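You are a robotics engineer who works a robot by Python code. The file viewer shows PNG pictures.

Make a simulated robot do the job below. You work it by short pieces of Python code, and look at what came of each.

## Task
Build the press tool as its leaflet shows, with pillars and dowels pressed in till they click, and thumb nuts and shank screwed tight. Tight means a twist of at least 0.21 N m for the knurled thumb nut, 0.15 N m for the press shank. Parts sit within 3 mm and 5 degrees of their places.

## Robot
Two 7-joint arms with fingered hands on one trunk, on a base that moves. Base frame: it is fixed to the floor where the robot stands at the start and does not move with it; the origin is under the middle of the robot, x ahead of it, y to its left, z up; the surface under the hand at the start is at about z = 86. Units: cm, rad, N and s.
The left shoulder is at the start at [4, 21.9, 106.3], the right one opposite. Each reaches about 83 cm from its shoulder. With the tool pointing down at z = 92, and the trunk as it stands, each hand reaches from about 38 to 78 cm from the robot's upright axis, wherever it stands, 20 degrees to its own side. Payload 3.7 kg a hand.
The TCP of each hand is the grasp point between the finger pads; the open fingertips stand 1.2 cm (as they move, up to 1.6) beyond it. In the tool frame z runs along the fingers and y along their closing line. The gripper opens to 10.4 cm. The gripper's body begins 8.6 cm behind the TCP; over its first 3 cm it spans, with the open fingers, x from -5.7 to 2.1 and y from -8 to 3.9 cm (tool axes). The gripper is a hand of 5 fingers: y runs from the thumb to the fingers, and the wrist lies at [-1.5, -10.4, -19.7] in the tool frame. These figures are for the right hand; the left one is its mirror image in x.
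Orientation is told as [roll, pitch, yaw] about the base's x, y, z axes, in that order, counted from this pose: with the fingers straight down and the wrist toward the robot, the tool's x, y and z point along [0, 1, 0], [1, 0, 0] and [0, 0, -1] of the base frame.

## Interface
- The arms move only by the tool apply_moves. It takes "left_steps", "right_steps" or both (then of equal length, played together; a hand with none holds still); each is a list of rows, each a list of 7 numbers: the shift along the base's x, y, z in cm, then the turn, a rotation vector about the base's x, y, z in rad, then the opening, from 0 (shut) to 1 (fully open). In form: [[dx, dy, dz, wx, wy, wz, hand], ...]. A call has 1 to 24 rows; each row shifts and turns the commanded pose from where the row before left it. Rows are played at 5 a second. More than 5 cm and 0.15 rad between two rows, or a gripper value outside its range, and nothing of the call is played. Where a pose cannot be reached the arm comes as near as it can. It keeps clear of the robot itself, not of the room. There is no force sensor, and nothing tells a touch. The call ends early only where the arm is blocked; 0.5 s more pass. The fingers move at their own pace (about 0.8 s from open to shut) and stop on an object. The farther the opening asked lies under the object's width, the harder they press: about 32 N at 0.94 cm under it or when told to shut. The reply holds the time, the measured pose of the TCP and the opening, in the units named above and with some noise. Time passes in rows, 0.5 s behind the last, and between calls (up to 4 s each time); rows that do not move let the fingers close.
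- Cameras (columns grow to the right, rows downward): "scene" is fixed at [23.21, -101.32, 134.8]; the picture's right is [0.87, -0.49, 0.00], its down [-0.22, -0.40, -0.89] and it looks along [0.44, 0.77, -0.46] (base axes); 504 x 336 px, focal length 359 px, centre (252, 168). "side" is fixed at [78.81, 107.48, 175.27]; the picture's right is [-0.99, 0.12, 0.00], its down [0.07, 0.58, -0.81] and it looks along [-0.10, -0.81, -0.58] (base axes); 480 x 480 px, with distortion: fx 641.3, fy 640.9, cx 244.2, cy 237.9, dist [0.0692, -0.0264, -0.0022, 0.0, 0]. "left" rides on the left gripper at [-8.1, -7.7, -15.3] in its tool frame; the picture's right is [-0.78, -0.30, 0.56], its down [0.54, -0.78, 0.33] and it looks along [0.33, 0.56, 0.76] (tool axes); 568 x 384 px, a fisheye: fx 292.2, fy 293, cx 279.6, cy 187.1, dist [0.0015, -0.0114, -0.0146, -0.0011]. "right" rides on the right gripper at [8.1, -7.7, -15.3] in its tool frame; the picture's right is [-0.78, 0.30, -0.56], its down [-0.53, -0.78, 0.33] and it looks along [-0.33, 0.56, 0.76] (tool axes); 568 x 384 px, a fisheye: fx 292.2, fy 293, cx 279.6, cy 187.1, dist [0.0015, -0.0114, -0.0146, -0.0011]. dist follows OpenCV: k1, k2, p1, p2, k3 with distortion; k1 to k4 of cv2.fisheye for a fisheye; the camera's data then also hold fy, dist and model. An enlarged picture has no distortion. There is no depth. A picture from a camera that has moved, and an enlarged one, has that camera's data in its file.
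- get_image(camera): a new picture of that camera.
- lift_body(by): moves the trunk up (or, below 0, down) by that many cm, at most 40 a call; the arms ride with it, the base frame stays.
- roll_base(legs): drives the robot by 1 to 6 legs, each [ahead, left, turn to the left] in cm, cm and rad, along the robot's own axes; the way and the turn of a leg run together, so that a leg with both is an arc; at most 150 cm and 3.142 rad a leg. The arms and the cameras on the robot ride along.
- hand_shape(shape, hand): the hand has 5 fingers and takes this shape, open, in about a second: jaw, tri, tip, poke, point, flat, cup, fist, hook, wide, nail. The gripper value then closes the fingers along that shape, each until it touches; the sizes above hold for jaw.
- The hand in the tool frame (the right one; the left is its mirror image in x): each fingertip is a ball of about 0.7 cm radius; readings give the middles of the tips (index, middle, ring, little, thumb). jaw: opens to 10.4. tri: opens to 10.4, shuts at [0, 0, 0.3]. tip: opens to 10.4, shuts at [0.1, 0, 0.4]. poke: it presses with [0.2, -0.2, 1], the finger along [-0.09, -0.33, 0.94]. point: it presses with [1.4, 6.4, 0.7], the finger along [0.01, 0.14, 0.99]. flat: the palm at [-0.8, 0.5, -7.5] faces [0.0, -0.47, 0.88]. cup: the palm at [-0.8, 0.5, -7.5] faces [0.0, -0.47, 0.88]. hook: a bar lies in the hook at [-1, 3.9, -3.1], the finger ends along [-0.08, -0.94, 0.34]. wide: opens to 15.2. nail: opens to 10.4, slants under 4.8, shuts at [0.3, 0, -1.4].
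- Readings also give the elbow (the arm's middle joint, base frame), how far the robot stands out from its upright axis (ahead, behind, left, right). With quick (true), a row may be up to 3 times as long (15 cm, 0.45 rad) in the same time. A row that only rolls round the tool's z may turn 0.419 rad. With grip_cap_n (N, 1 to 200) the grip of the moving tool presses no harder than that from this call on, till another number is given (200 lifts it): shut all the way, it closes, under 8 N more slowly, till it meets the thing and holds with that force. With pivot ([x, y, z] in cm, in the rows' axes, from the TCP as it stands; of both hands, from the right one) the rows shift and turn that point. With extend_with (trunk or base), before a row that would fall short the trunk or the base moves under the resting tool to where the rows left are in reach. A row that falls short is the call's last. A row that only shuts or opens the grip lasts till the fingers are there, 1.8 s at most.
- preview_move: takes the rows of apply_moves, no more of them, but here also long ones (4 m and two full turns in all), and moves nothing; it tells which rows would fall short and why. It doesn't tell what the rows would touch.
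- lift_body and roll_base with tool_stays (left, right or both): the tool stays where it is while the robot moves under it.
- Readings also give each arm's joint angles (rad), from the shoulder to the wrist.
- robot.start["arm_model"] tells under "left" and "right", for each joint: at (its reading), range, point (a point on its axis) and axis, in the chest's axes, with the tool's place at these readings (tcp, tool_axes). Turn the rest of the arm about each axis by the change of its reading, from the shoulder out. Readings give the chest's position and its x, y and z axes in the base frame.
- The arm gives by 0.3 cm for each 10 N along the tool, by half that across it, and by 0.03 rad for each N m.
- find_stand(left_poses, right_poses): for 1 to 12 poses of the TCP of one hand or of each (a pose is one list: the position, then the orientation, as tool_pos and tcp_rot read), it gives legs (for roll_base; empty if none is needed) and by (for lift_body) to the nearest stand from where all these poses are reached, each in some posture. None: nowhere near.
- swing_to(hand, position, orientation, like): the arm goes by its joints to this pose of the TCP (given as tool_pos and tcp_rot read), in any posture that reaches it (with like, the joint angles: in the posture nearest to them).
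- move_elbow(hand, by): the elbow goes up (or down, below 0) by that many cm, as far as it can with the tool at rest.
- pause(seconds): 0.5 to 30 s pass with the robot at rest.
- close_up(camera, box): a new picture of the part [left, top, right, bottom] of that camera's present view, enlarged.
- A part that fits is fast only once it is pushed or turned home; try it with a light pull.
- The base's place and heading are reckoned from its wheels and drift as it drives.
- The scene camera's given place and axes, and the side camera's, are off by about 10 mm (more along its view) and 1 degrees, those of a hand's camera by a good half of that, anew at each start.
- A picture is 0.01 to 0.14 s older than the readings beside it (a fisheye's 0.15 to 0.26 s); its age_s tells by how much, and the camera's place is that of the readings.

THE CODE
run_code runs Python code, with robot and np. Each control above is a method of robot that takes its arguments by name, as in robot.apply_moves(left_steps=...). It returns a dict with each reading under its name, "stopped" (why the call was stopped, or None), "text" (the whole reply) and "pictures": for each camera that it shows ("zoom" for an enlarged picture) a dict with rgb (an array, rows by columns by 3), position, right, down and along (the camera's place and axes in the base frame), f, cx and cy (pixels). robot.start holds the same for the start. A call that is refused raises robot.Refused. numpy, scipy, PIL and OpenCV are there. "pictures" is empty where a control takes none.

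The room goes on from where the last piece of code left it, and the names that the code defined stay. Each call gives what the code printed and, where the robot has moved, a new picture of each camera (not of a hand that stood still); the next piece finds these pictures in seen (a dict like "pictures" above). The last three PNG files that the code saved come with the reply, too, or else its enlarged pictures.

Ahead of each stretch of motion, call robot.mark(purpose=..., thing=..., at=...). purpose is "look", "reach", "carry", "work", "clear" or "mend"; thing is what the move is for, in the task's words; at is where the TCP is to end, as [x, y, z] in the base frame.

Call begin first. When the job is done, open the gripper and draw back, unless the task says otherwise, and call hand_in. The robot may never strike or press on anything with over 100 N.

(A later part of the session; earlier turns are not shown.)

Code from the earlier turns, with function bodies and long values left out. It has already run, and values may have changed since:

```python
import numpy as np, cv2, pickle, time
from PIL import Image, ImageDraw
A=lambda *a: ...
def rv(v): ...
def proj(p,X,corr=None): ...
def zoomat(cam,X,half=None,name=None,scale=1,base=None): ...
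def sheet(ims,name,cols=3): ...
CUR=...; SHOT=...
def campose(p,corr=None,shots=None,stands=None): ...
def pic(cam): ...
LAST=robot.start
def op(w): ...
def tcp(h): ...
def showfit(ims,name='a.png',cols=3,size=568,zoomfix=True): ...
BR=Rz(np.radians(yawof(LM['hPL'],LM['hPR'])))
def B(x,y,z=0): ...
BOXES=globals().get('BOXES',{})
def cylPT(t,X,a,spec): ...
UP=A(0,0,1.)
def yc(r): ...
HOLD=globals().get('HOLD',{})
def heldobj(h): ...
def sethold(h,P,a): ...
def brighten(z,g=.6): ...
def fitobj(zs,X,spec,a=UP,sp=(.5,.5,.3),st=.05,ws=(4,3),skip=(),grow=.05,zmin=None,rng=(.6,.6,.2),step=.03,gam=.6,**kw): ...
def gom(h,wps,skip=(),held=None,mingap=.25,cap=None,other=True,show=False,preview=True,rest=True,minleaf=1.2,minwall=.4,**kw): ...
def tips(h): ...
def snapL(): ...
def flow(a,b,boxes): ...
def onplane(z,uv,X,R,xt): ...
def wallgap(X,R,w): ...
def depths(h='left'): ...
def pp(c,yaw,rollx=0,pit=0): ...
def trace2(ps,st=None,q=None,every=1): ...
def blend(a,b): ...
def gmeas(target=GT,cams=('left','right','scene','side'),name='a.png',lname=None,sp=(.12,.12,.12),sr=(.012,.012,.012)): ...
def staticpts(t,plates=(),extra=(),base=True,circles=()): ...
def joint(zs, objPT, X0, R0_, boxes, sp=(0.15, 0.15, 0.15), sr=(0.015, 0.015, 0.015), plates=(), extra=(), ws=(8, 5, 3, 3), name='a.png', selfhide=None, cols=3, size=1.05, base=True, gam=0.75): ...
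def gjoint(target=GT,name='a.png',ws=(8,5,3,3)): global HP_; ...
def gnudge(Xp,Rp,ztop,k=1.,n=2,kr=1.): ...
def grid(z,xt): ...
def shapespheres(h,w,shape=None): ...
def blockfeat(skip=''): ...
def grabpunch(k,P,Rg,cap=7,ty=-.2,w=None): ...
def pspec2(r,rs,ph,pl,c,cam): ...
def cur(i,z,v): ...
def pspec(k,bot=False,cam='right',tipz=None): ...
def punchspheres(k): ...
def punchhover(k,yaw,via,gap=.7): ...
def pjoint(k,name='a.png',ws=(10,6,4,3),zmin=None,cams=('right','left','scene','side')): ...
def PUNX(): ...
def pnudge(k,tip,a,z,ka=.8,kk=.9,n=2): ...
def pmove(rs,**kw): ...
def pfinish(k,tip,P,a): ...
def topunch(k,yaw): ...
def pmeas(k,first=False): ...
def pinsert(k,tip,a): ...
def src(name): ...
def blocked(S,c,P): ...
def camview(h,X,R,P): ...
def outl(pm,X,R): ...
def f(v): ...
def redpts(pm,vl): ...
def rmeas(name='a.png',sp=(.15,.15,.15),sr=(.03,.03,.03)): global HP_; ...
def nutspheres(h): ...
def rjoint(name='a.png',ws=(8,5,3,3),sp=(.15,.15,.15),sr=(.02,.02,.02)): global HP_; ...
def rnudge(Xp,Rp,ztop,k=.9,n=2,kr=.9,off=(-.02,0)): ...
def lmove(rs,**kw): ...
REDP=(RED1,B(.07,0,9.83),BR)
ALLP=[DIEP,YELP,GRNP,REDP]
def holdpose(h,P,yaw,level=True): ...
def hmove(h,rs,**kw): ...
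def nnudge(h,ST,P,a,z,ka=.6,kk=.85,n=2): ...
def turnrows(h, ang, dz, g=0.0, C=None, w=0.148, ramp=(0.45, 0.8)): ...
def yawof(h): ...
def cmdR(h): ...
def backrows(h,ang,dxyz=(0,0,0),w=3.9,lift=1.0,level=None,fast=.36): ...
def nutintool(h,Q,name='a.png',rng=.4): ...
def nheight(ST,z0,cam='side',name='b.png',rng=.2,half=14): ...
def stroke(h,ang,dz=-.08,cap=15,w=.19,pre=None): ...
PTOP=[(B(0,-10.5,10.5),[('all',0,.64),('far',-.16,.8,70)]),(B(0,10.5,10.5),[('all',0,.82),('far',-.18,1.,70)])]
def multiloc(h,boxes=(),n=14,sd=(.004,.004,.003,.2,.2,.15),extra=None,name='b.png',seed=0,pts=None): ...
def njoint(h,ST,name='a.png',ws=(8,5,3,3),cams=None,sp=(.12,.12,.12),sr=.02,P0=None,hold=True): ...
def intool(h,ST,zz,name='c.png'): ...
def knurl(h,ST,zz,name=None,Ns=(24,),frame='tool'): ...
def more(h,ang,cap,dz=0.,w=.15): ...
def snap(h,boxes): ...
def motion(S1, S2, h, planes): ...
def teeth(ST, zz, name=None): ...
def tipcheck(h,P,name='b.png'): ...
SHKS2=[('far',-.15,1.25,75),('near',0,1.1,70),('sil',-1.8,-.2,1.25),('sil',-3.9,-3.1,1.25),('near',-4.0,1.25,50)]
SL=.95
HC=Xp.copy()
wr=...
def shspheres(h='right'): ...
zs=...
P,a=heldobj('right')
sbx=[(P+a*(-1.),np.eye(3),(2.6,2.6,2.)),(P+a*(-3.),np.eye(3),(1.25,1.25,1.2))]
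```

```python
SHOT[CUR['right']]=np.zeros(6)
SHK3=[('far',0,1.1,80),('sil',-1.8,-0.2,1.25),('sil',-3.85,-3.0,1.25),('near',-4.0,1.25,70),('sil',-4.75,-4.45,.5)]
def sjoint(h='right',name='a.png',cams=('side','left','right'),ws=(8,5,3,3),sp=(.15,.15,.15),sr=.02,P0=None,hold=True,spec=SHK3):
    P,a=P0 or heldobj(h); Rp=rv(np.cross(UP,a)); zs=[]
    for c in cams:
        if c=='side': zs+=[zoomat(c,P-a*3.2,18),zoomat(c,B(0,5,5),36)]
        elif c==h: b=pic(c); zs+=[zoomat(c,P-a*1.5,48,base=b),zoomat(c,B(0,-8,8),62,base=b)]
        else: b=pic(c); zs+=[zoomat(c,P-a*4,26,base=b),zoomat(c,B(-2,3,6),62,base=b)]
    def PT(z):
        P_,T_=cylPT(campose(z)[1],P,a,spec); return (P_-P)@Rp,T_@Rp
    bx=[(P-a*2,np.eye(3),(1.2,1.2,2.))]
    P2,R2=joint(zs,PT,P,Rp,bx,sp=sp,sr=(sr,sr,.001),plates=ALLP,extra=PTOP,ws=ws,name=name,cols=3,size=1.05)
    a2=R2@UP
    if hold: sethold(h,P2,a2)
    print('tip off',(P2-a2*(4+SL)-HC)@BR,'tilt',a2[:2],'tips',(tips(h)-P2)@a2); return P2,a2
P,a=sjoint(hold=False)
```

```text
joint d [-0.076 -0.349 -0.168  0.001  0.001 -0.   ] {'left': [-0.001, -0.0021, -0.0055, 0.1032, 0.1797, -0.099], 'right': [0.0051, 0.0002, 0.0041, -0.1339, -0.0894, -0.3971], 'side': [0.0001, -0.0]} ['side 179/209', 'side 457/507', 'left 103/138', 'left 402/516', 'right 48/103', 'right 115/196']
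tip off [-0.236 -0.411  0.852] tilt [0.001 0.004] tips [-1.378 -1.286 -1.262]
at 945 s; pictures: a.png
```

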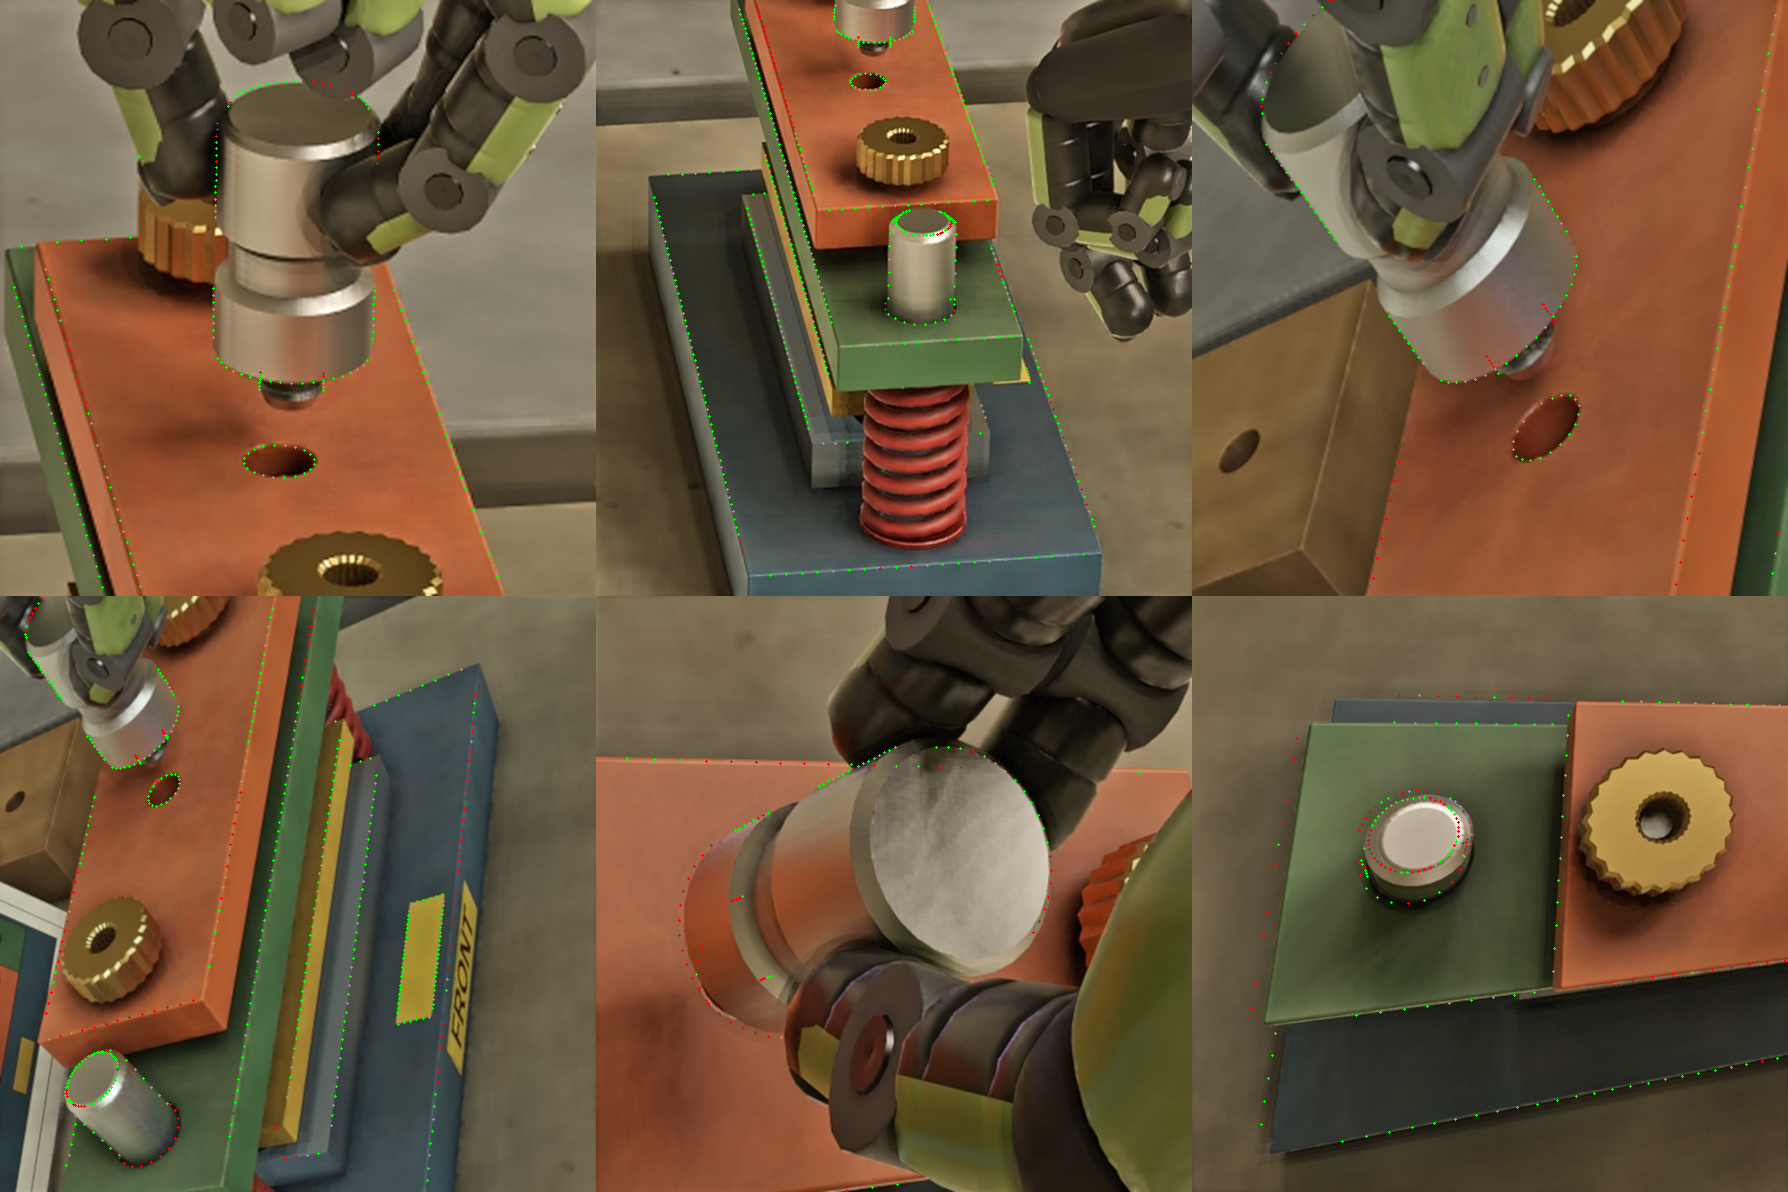

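```python
SHOT[CUR['right']]=np.zeros(6)
P1,a1=sjoint(hold=False,cams=('side','left'),P0=(P,a),sp=(.3,.3,.3),name='a.png')
print(campose(pic('left'))[1],campose(pic('right'))[1])
P0,a0=heldobj('right')
z=brighten(zoomat('right',P0-a0*1.5,48),.75)
Q,aq,ims=fitobj([z],P0,SHKS2,sp=(.15,.15,.15),st=.01,rng=(.2,.2,.3),skip=tuple(BOXES),verbose=True)
showfit(ims,name='b.png',size=700); X,R=tcp('right'); print((Q-X)@R,aq@R,HOLD['right'],Q-P1)
```

```text
joint d [-0.047  0.037  0.    -0.022 -0.012  0.   ] {'left': [-0.0012, -0.0043, -0.0052, 0.0584, 0.2001, -0.0845], 'side': [0.0001, -0.0]} ['side 183/206', 'side 460/507', 'left 95/143', 'left 396/517']
tip off [-0.22  -0.484  0.854] tilt [-0.011  0.027] tips [-0.954 -0.846 -0.891]
[ 35.671 -13.767 118.555] [ 54.701 -50.615 118.99 ]
fit [ 51.727 -40.619 104.474  -0.003   0.015] ['right 61/73']
[-0.05  -0.316 -0.551] [ 0.013  0.012 -1.   ] {'p': array([-0.087, -0.343, -0.655]), 'a': array([ 0.019,  0.005, -1.   ])} [0.079 0.292 0.065]
at 945 s; pictures: a.png, b.png
```

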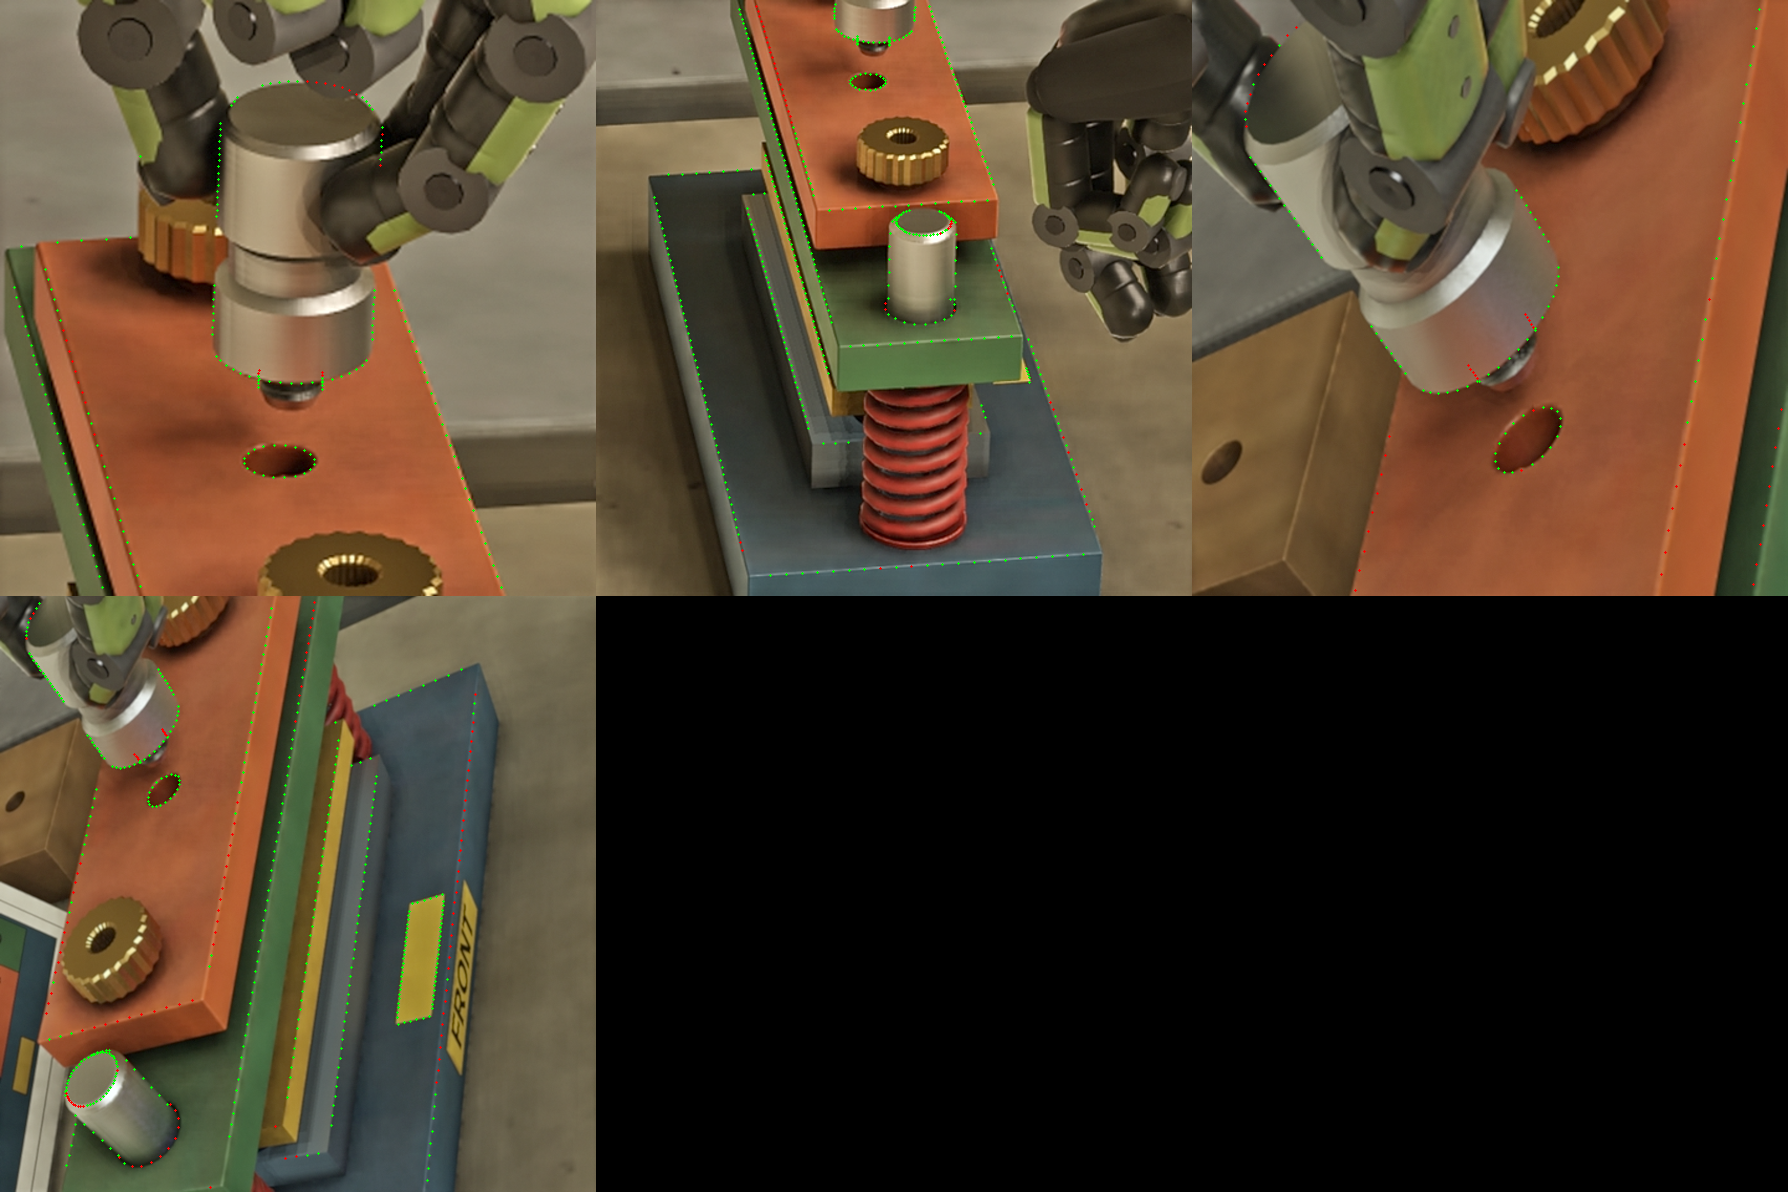

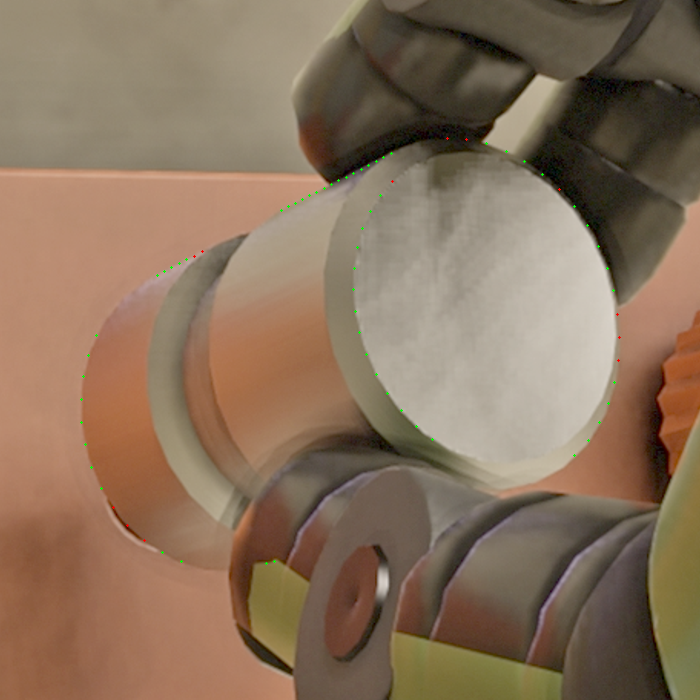

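```python
a=A(-.005,.016,1); a/=np.linalg.norm(a)
tip=HC+BR@A(-.22,-.43,.85); P=tip+a*(4+SL)
nnudge('right',HC,tip,a,.3,ka=.7,kk=.92,n=2)
X,R=tcp('right'); print(X)
HOLD['right']={'p':A(-.05,-.316,-.55),'a':A(.013,.012,-1.)}
P,a=heldobj('right'); print((P-a*(4+SL)-HC)@BR,a)
P1,a1=sjoint(hold=False,cams=('side','left'),P0=(HC+A(0,0,.3+4+SL),UP),sp=(.2,.2,.2),sr=.012,name='a.png')
```

```text
[ 51.916 -40.239 103.278]
[0.306 0.186 0.267] [-0.004  0.007  1.   ]
joint d [ 0.005  0.152  0.019 -0.03  -0.023  0.   ] {'left': [-0.0012, -0.005, -0.0052, 0.0547, 0.1849, -0.1073], 'side': [0.0, 0.0]} ['side 175/225', 'side 471/512', 'left 84/138', 'left 393/510']
tip off [0.118 0.006 0.322] tilt [-0.023  0.03 ] tips [-1.062 -0.946 -1.04 ]
at 947 s; pictures: scene, right, side, a.png
```

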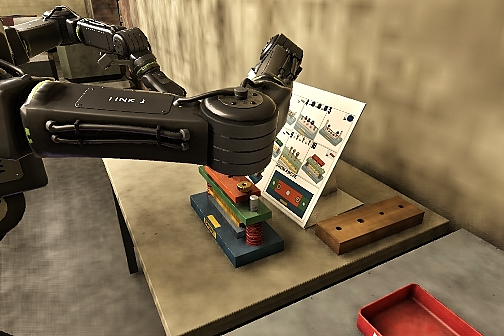

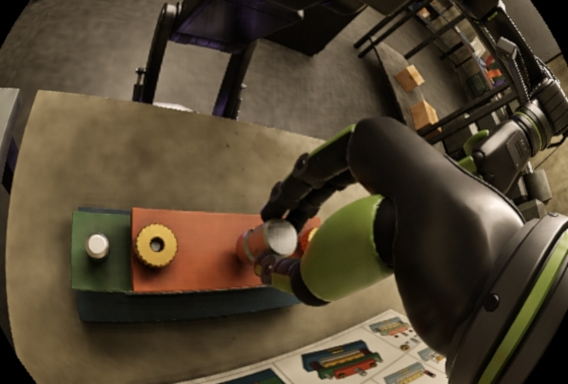

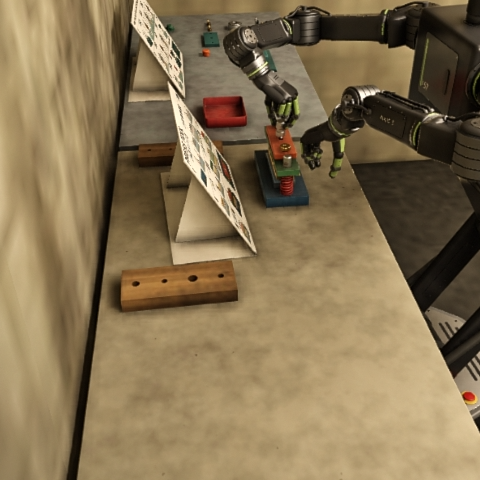

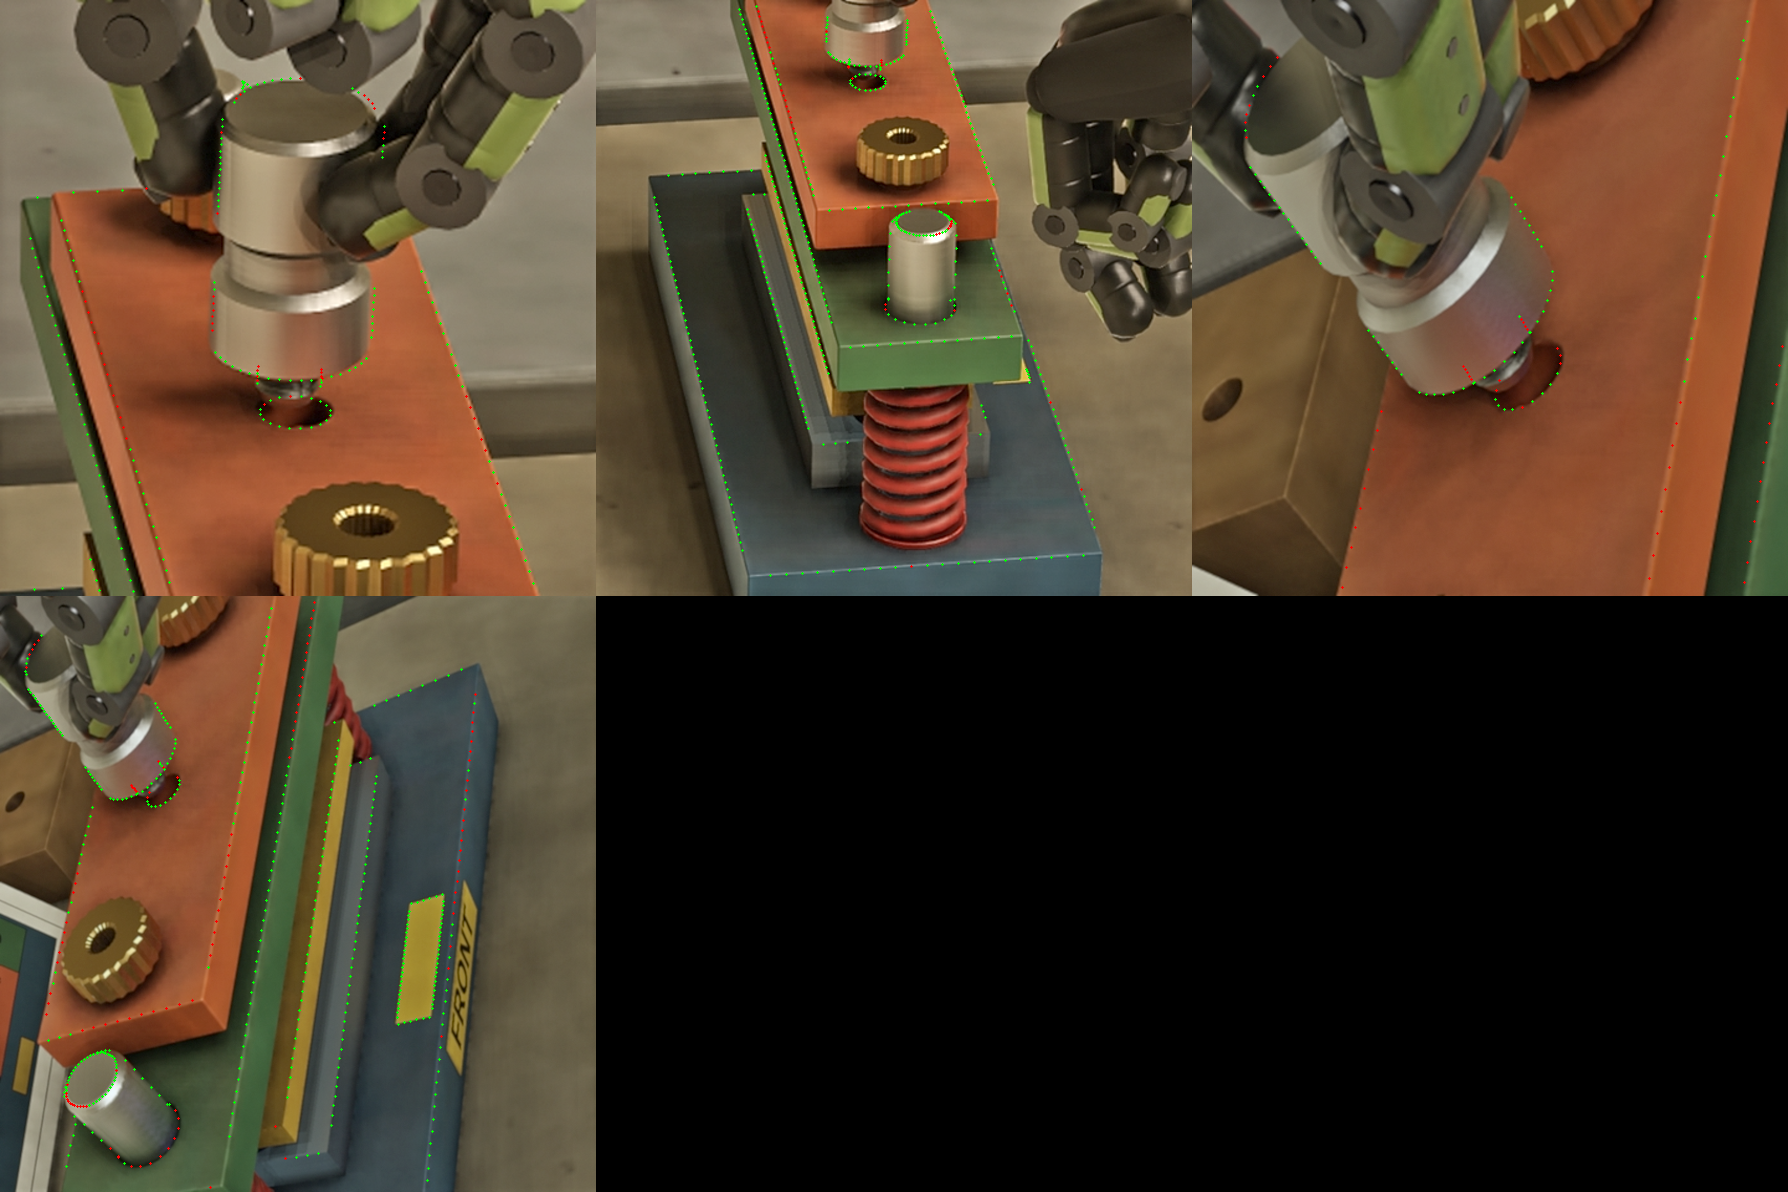

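```python
z1=brighten(zoomat('side',HC+A(0,0,.7),9),.75); z2=brighten(zoomat('left',HC+A(0,0,.7),18),.75)
from PIL import ImageDraw
def over(z,tip,a=UP,s=1.5):
    im=Image.fromarray(z['rgb']).resize((int(z['rgb'].shape[1]*s),int(z['rgb'].shape[0]*s)),Image.BICUBIC); d=ImageDraw.Draw(im); an=np.linspace(0,2*np.pi,40)
    for C,r,col in((HC,.58,'lime'),(tip+a*SL,1.25,'cyan'),(tip+a*.1,.5,'yellow')):
        U=(proj(z,C+r*np.c_[np.cos(an),np.sin(an),0*an])+.5)*s
        for u in U: d.ellipse([u[0]-1,u[1]-1,u[0]+1,u[1]+1],fill=col)
    return im
tip=HC+BR@A(.1,0,.32)
sheet([over(z1,tip),over(z2,tip)],'a.png',cols=2)
print(REDP)
```

```text
({'size': (2.755, 8.17, 1.33), 'holes': [(0, 0.555)]}, array([ 51.921, -40.627,  98.606]), array([[ 1.   ,  0.021,  0.   ],
       [-0.021,  1.   , -0.   ],
       [-0.   ,  0.   ,  1.   ]]))
at 947 s; pictures: a.png
```

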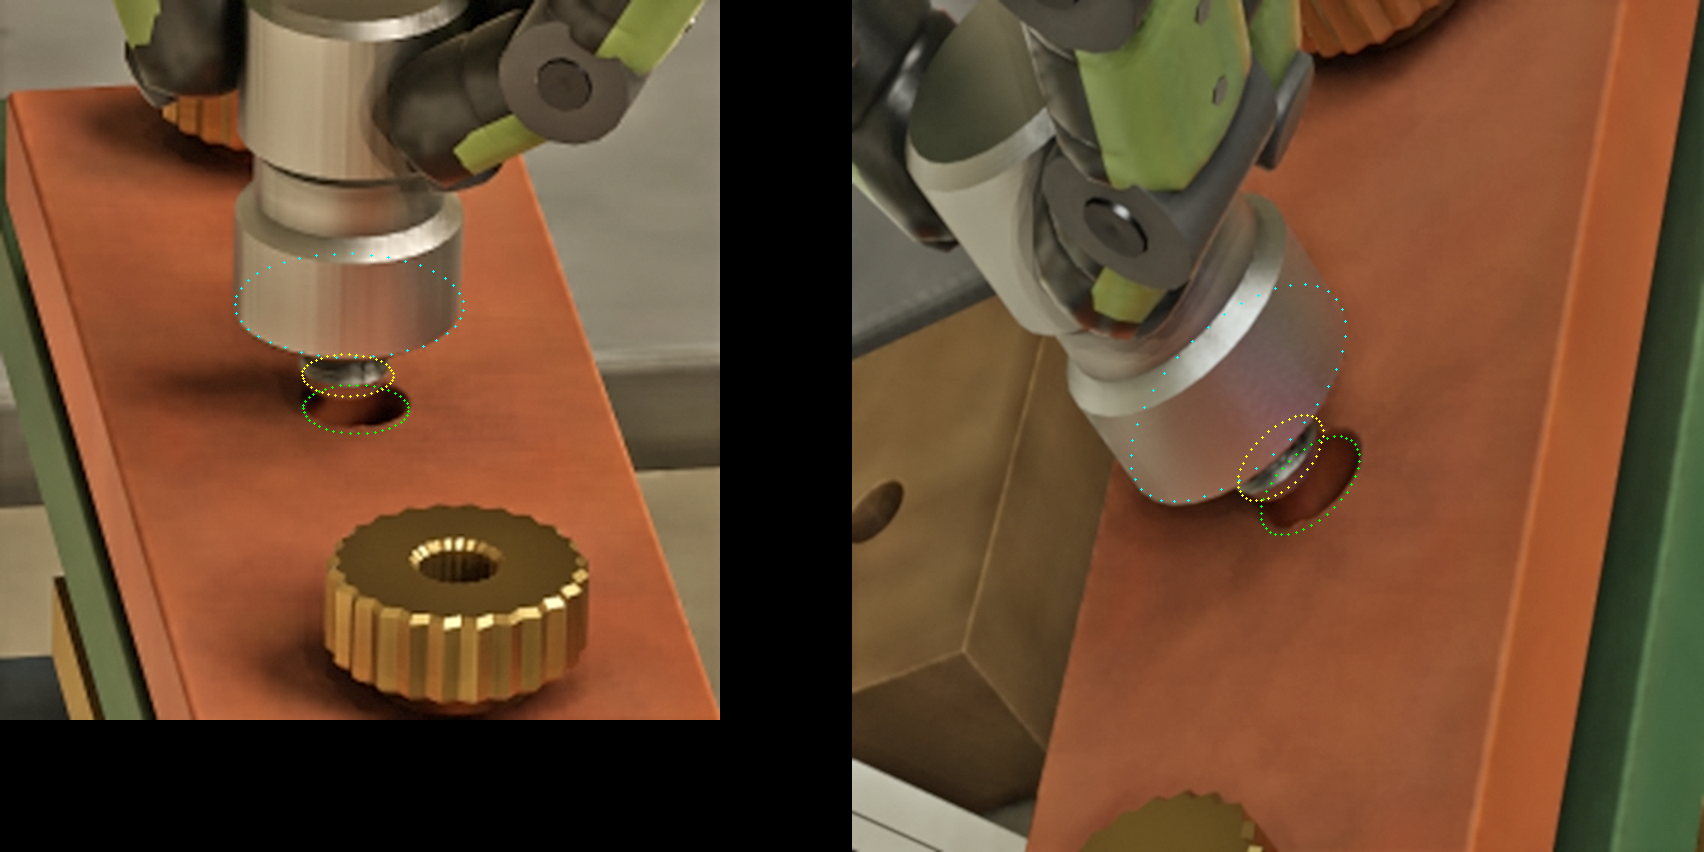

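```python
X0=tcp('right')[0]
hmove('right',[[-.11,0,-.1,0,0,0,0],[0,0,-.15,0,0,0,0],[0,0,-.15,0,0,0,0],[0,0,-.15,0,0,0,0]])
print(tcp('right')[0]-X0,LAST['right_fingertips'])
SHB=[('sil',-3.85,-3.0,1.25),('near',-4.0,1.25,70),('near',-2.85,1.25,60)]
def sheight(z0,cam='side',name='b.png',rng=.2,half=16,spec=SHB):
    # z0: guess of the body's bottom over the plate
    z=brighten(zoomat(cam,HC+A(0,0,z0+1.4),half),.8); vd=(HC-campose(z)[1])*A(1,1,0); vd/=np.linalg.norm(vd)
    Q,a,ims=fitobj([z],HC+A(0,0,z0+4),spec,sp=(.08,.03,.3),st=.004,rng=(.12,.03,rng),skip=tuple(BOXES),verbose=False)
    if name: showfit(ims,name=name,size=700)
    d=Q-4*a-HC; el=(HC-campose(z)[1]); t=-el[2]/np.hypot(*el[:2]); zz=d[2]+(d@vd)*t; print('gap %.3f side %.3f tilt'%(zz,np.cross(vd,d)[2]),np.round(a[:2],3),'good',len(ims[0][1][0][1])); return zz
g=sheight(.72)
z1=brighten(zoomat('side',HC+A(0,0,.7),9),.75); z2=brighten(zoomat('left',HC+A(0,0,.7),18),.75)
tip=HC+BR@A(0,0,g-SL)
sheet([over(z1,tip),over(z2,tip)],'a.png',cols=2)
```

```text
[-0.171 -0.054 -0.616] [[0.93, 1.18, 0.44], [-0.93, 1.24, 0.4], [-2.49, -0.39, -6.55], [-3.67, -0.56, -7.1], [-0.03, -2.13, 0.3]]
gap 0.740 side 0.011 tilt [-0.002 -0.   ] good 51
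at 948 s; pictures: scene, right, side, b.png, a.png
```

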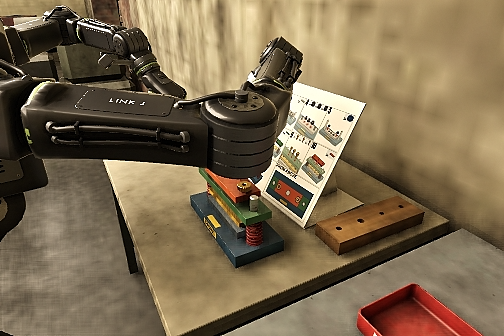

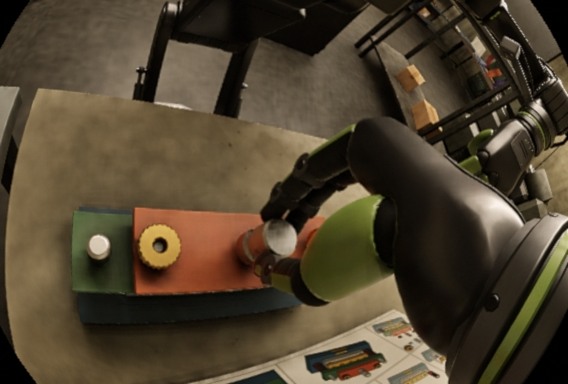

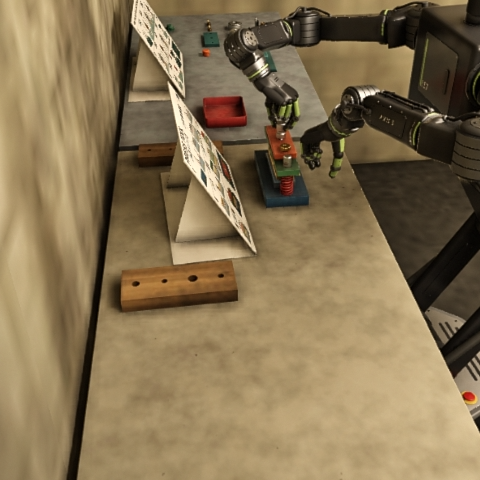

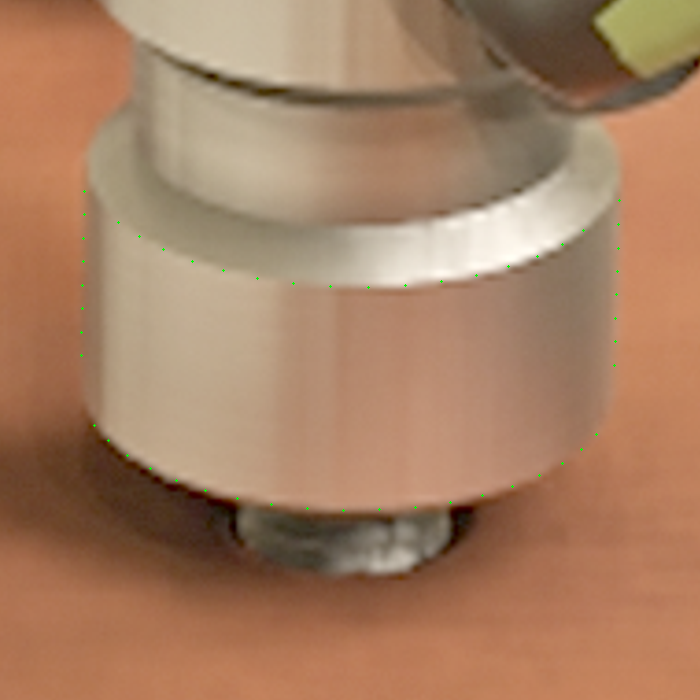

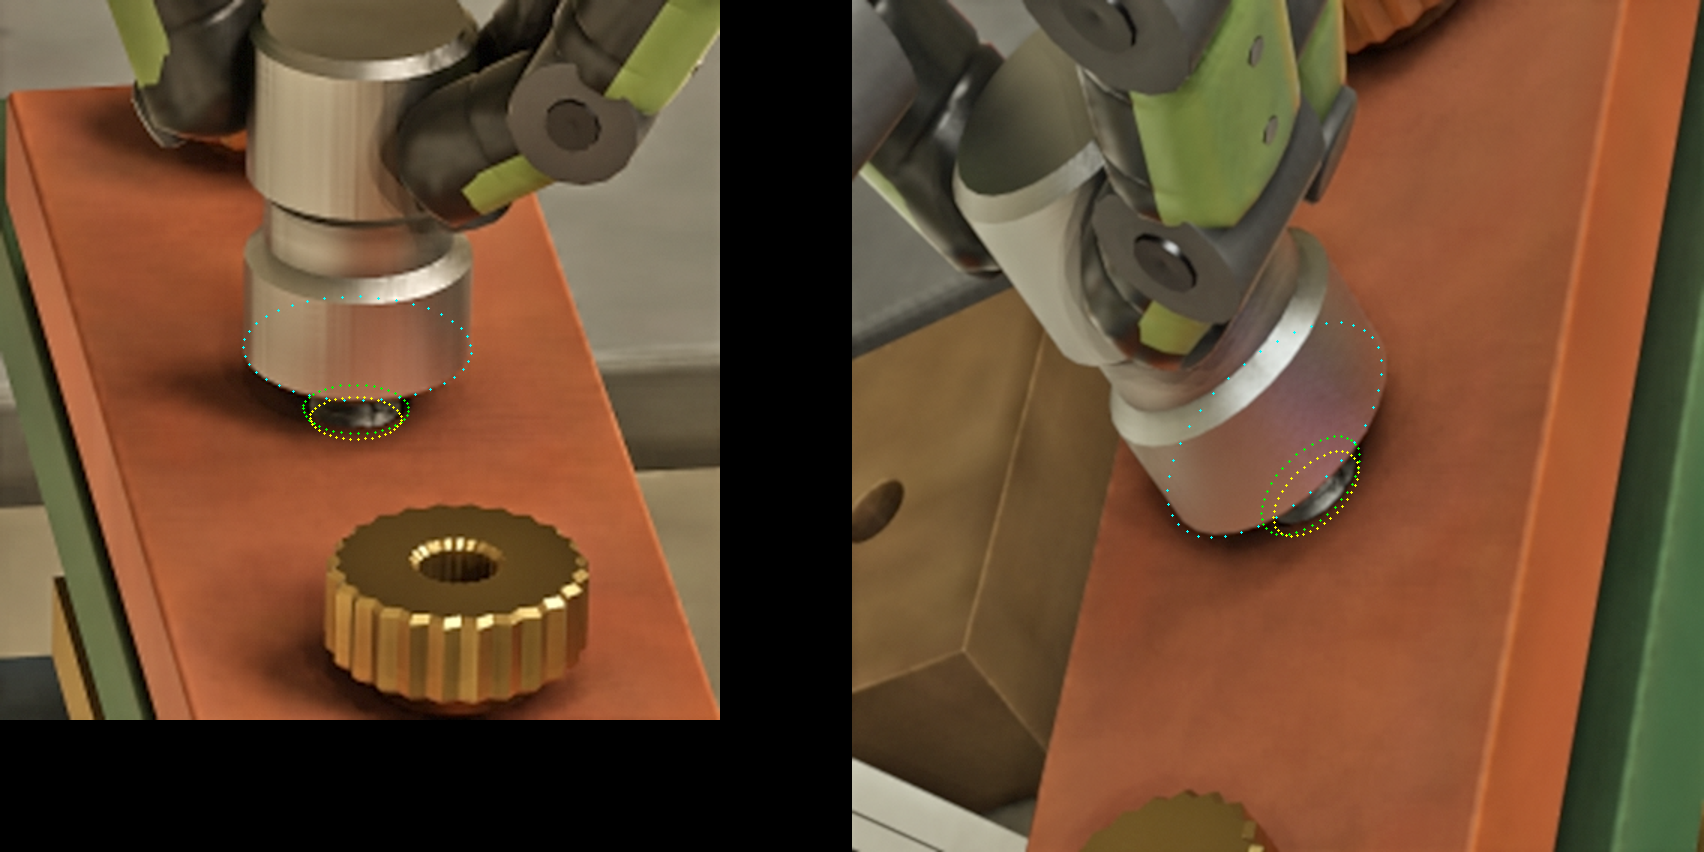

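```python
X0=tcp('right')[0]
hmove('right',[[0,0,-.12,0,0,0,0],[0,0,-.12,0,0,0,0]])
print(tcp('right')[0]-X0,LAST['right_fingertips'])
g=sheight(.58)
def sintool(h='right',name='c.png',P0=None):
    P0,a0=P0 or heldobj(h); z=brighten(zoomat(h,P0-a0*1.5,48),.75)
    Q,aq,ims=fitobj([z],P0,SHKS2,sp=(.15,.15,.15),st=.01,rng=(.3,.3,.3),skip=tuple(BOXES),verbose=True)
    if name: showfit(ims,name=name,size=600)
    X,R=tcp(h); print('in tool',(Q-X)@R,aq@R); return (Q-X)@R,aq@R
sintool()
```

```text
[-0.019 -0.01  -0.042] [[0.81, 1.13, 0.37], [-0.86, 1.13, 0.36], [-2.49, -0.39, -6.55], [-3.67, -0.56, -7.1], [-0.03, -2.13, 0.3]]
gap 0.739 side 0.005 tilt [-0.002 -0.001] good 51
fit [ 52.097 -40.389 103.176  -0.001  -0.005] ['right 57/69']
in tool [-0.102 -0.361 -0.56 ] [ 0.021  0.003 -1.   ]
at 949 s; pictures: scene, side, b.png, c.png
```

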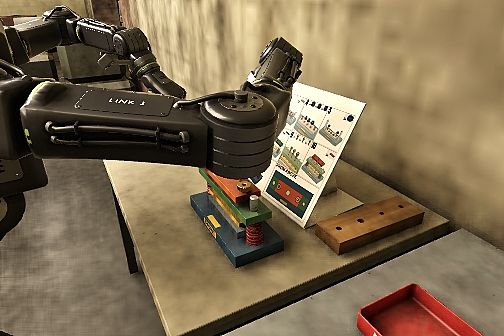

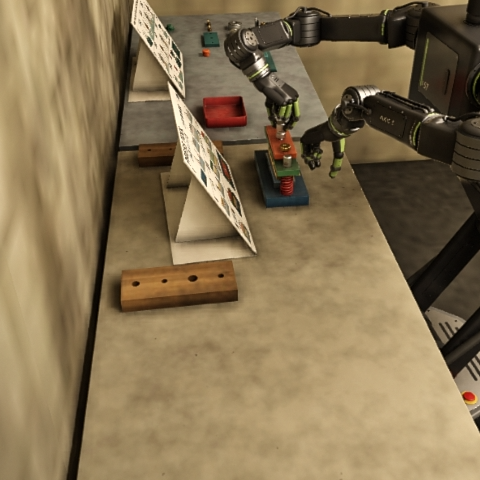

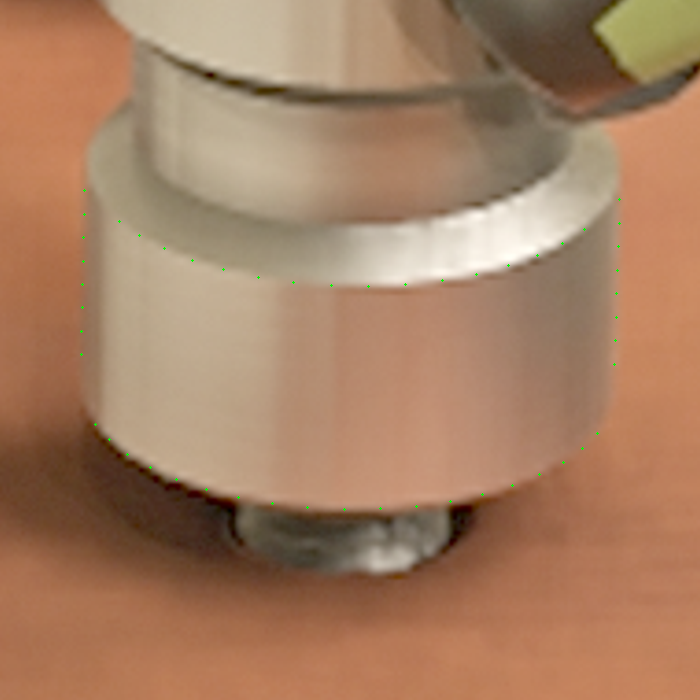

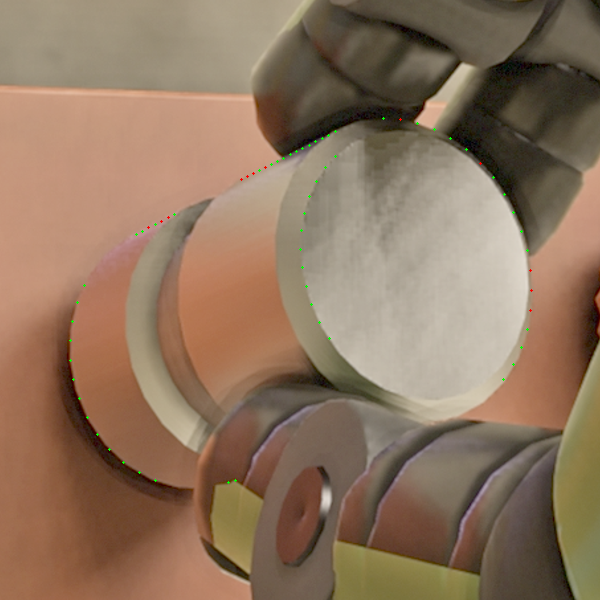

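```python
robot.mark(purpose="work", thing="screw the press shank into the red plate", at=[52.0,-40.6,102.6])
X,R=tcp('right'); C=X+R@A(-.09,-.35,-.56); print(yawof('right'),C)
ang=-np.radians(yawof('right')+35)
hmove('right',turnrows('right',ang,-.04,C=C))
print(yawof('right'),tcp('right')[0],LAST['right_fingertips'],LAST['right_joint angles'])
g=sheight(.68)
HOLD['right']={'p':A(-.1,-.36,-.56),'a':A(.02,.003,-1.)}
sintool()
print(heldobj('right'))
```

```text
149.90804218783143 [ 52.081 -40.394 103.177]
-35.13404612589015 [ 52.583 -40.504 102.654] [[0.85, 1.01, 0.5], [-0.94, 1.26, 0.37], [-2.49, -0.39, -6.55], [-3.67, -0.56, -7.1], [-0.14, -1.96, 0.25]] [1.573, 0.63, -1.581, 2.171, 1.016, -1.929, 2.126]
gap 0.653 side 0.073 tilt [ 0.001 -0.001] good 51
fit [ 52.17  -40.524 103.208   0.003  -0.001] ['right 57/67']
in tool [-0.246 -0.323 -0.56 ] [ 0.018  0.008 -1.   ]
(array([ 52.224, -40.384, 103.211]), array([0.   , 0.004, 1.   ]))
at 955 s; pictures: scene, right, side, b.png, c.png
```

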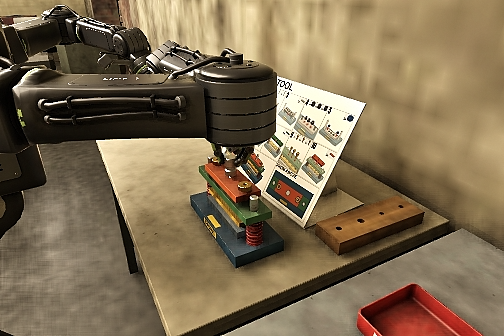

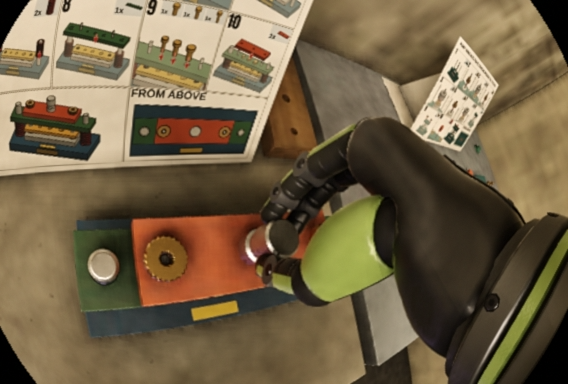

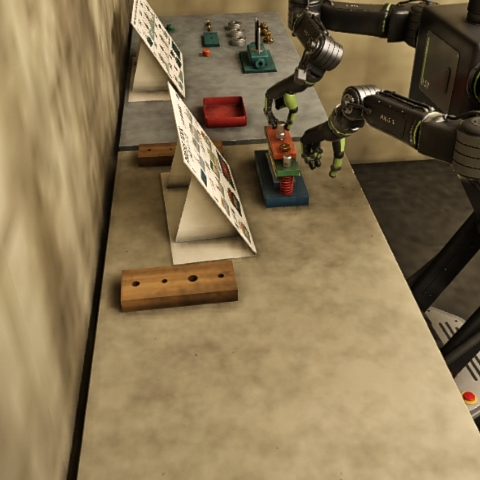

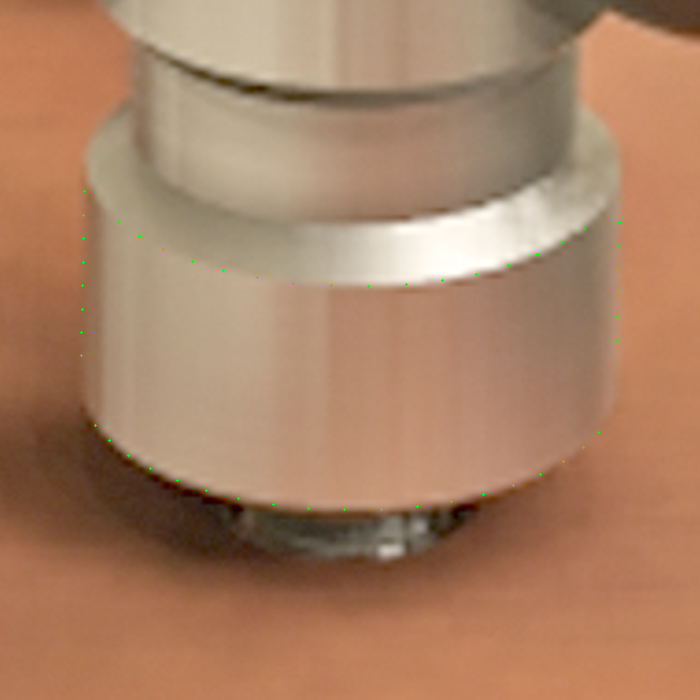

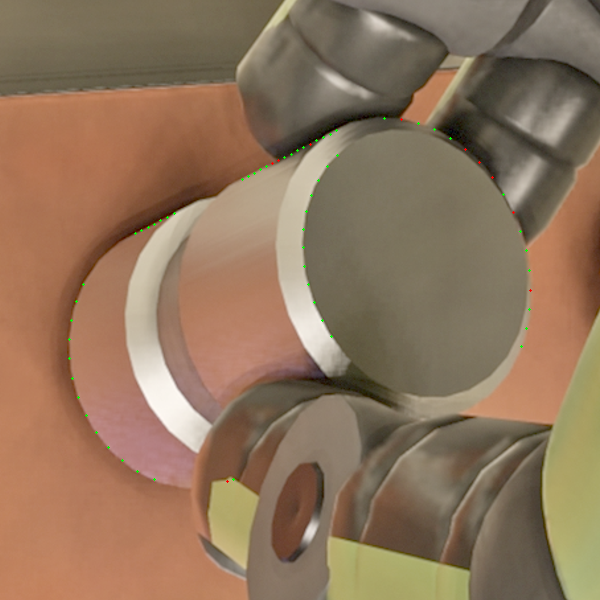

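```python
print(src('play'))
def sback(h,ang,dxyz=(0,0,0),w=4.5,fast=.36):
    g=op(w); d=A(dxyz); s=np.sign(ang); a0=[.06,.14]; a1=[.14,.07]; m=abs(ang)-sum(a0)-sum(a1); n=int(np.ceil(m/fast+.6)); k=np.ones(n); k[0]=k[-1]=.7; k*=m/k.sum()
    rs=[[0,0,0,0,0,0,g]]+[[*(d/4),0,0,s*a_,g] for a_ in a0]+[[0,0,0,0,0,s*a_,g] for a_ in k]+[[*(d/4),0,0,s*a_,g] for a_ in a1]
    hmove(h,rs); print('yaw %.1f'%yawof(h),tcp(h)[0],'tips',[LAST[h+'_fingertips'][i] for i in(0,1,4)])
sback('right',np.radians(187),(-.516,.2,.05))
g=sheight(.65)
sintool(P0=(tcp('right')[0]+tcp('right')[1]@A(-.03,-.2,-.65),UP))
```

```text
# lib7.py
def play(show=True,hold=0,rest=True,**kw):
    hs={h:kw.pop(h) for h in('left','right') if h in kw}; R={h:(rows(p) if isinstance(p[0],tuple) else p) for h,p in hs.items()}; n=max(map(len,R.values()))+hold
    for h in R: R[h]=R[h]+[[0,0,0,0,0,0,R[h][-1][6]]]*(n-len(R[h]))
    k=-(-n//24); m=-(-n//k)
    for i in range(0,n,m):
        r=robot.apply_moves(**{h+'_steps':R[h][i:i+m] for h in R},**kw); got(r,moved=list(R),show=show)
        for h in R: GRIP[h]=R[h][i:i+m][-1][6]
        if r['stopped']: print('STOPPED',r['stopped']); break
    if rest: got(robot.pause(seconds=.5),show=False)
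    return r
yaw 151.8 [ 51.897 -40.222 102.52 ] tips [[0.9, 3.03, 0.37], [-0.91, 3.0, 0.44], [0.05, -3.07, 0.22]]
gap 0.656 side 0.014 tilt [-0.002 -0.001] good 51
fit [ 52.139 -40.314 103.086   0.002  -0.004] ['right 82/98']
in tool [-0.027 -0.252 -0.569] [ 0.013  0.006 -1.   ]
at 960 s; pictures: scene, right, side, b.png, c.png
```

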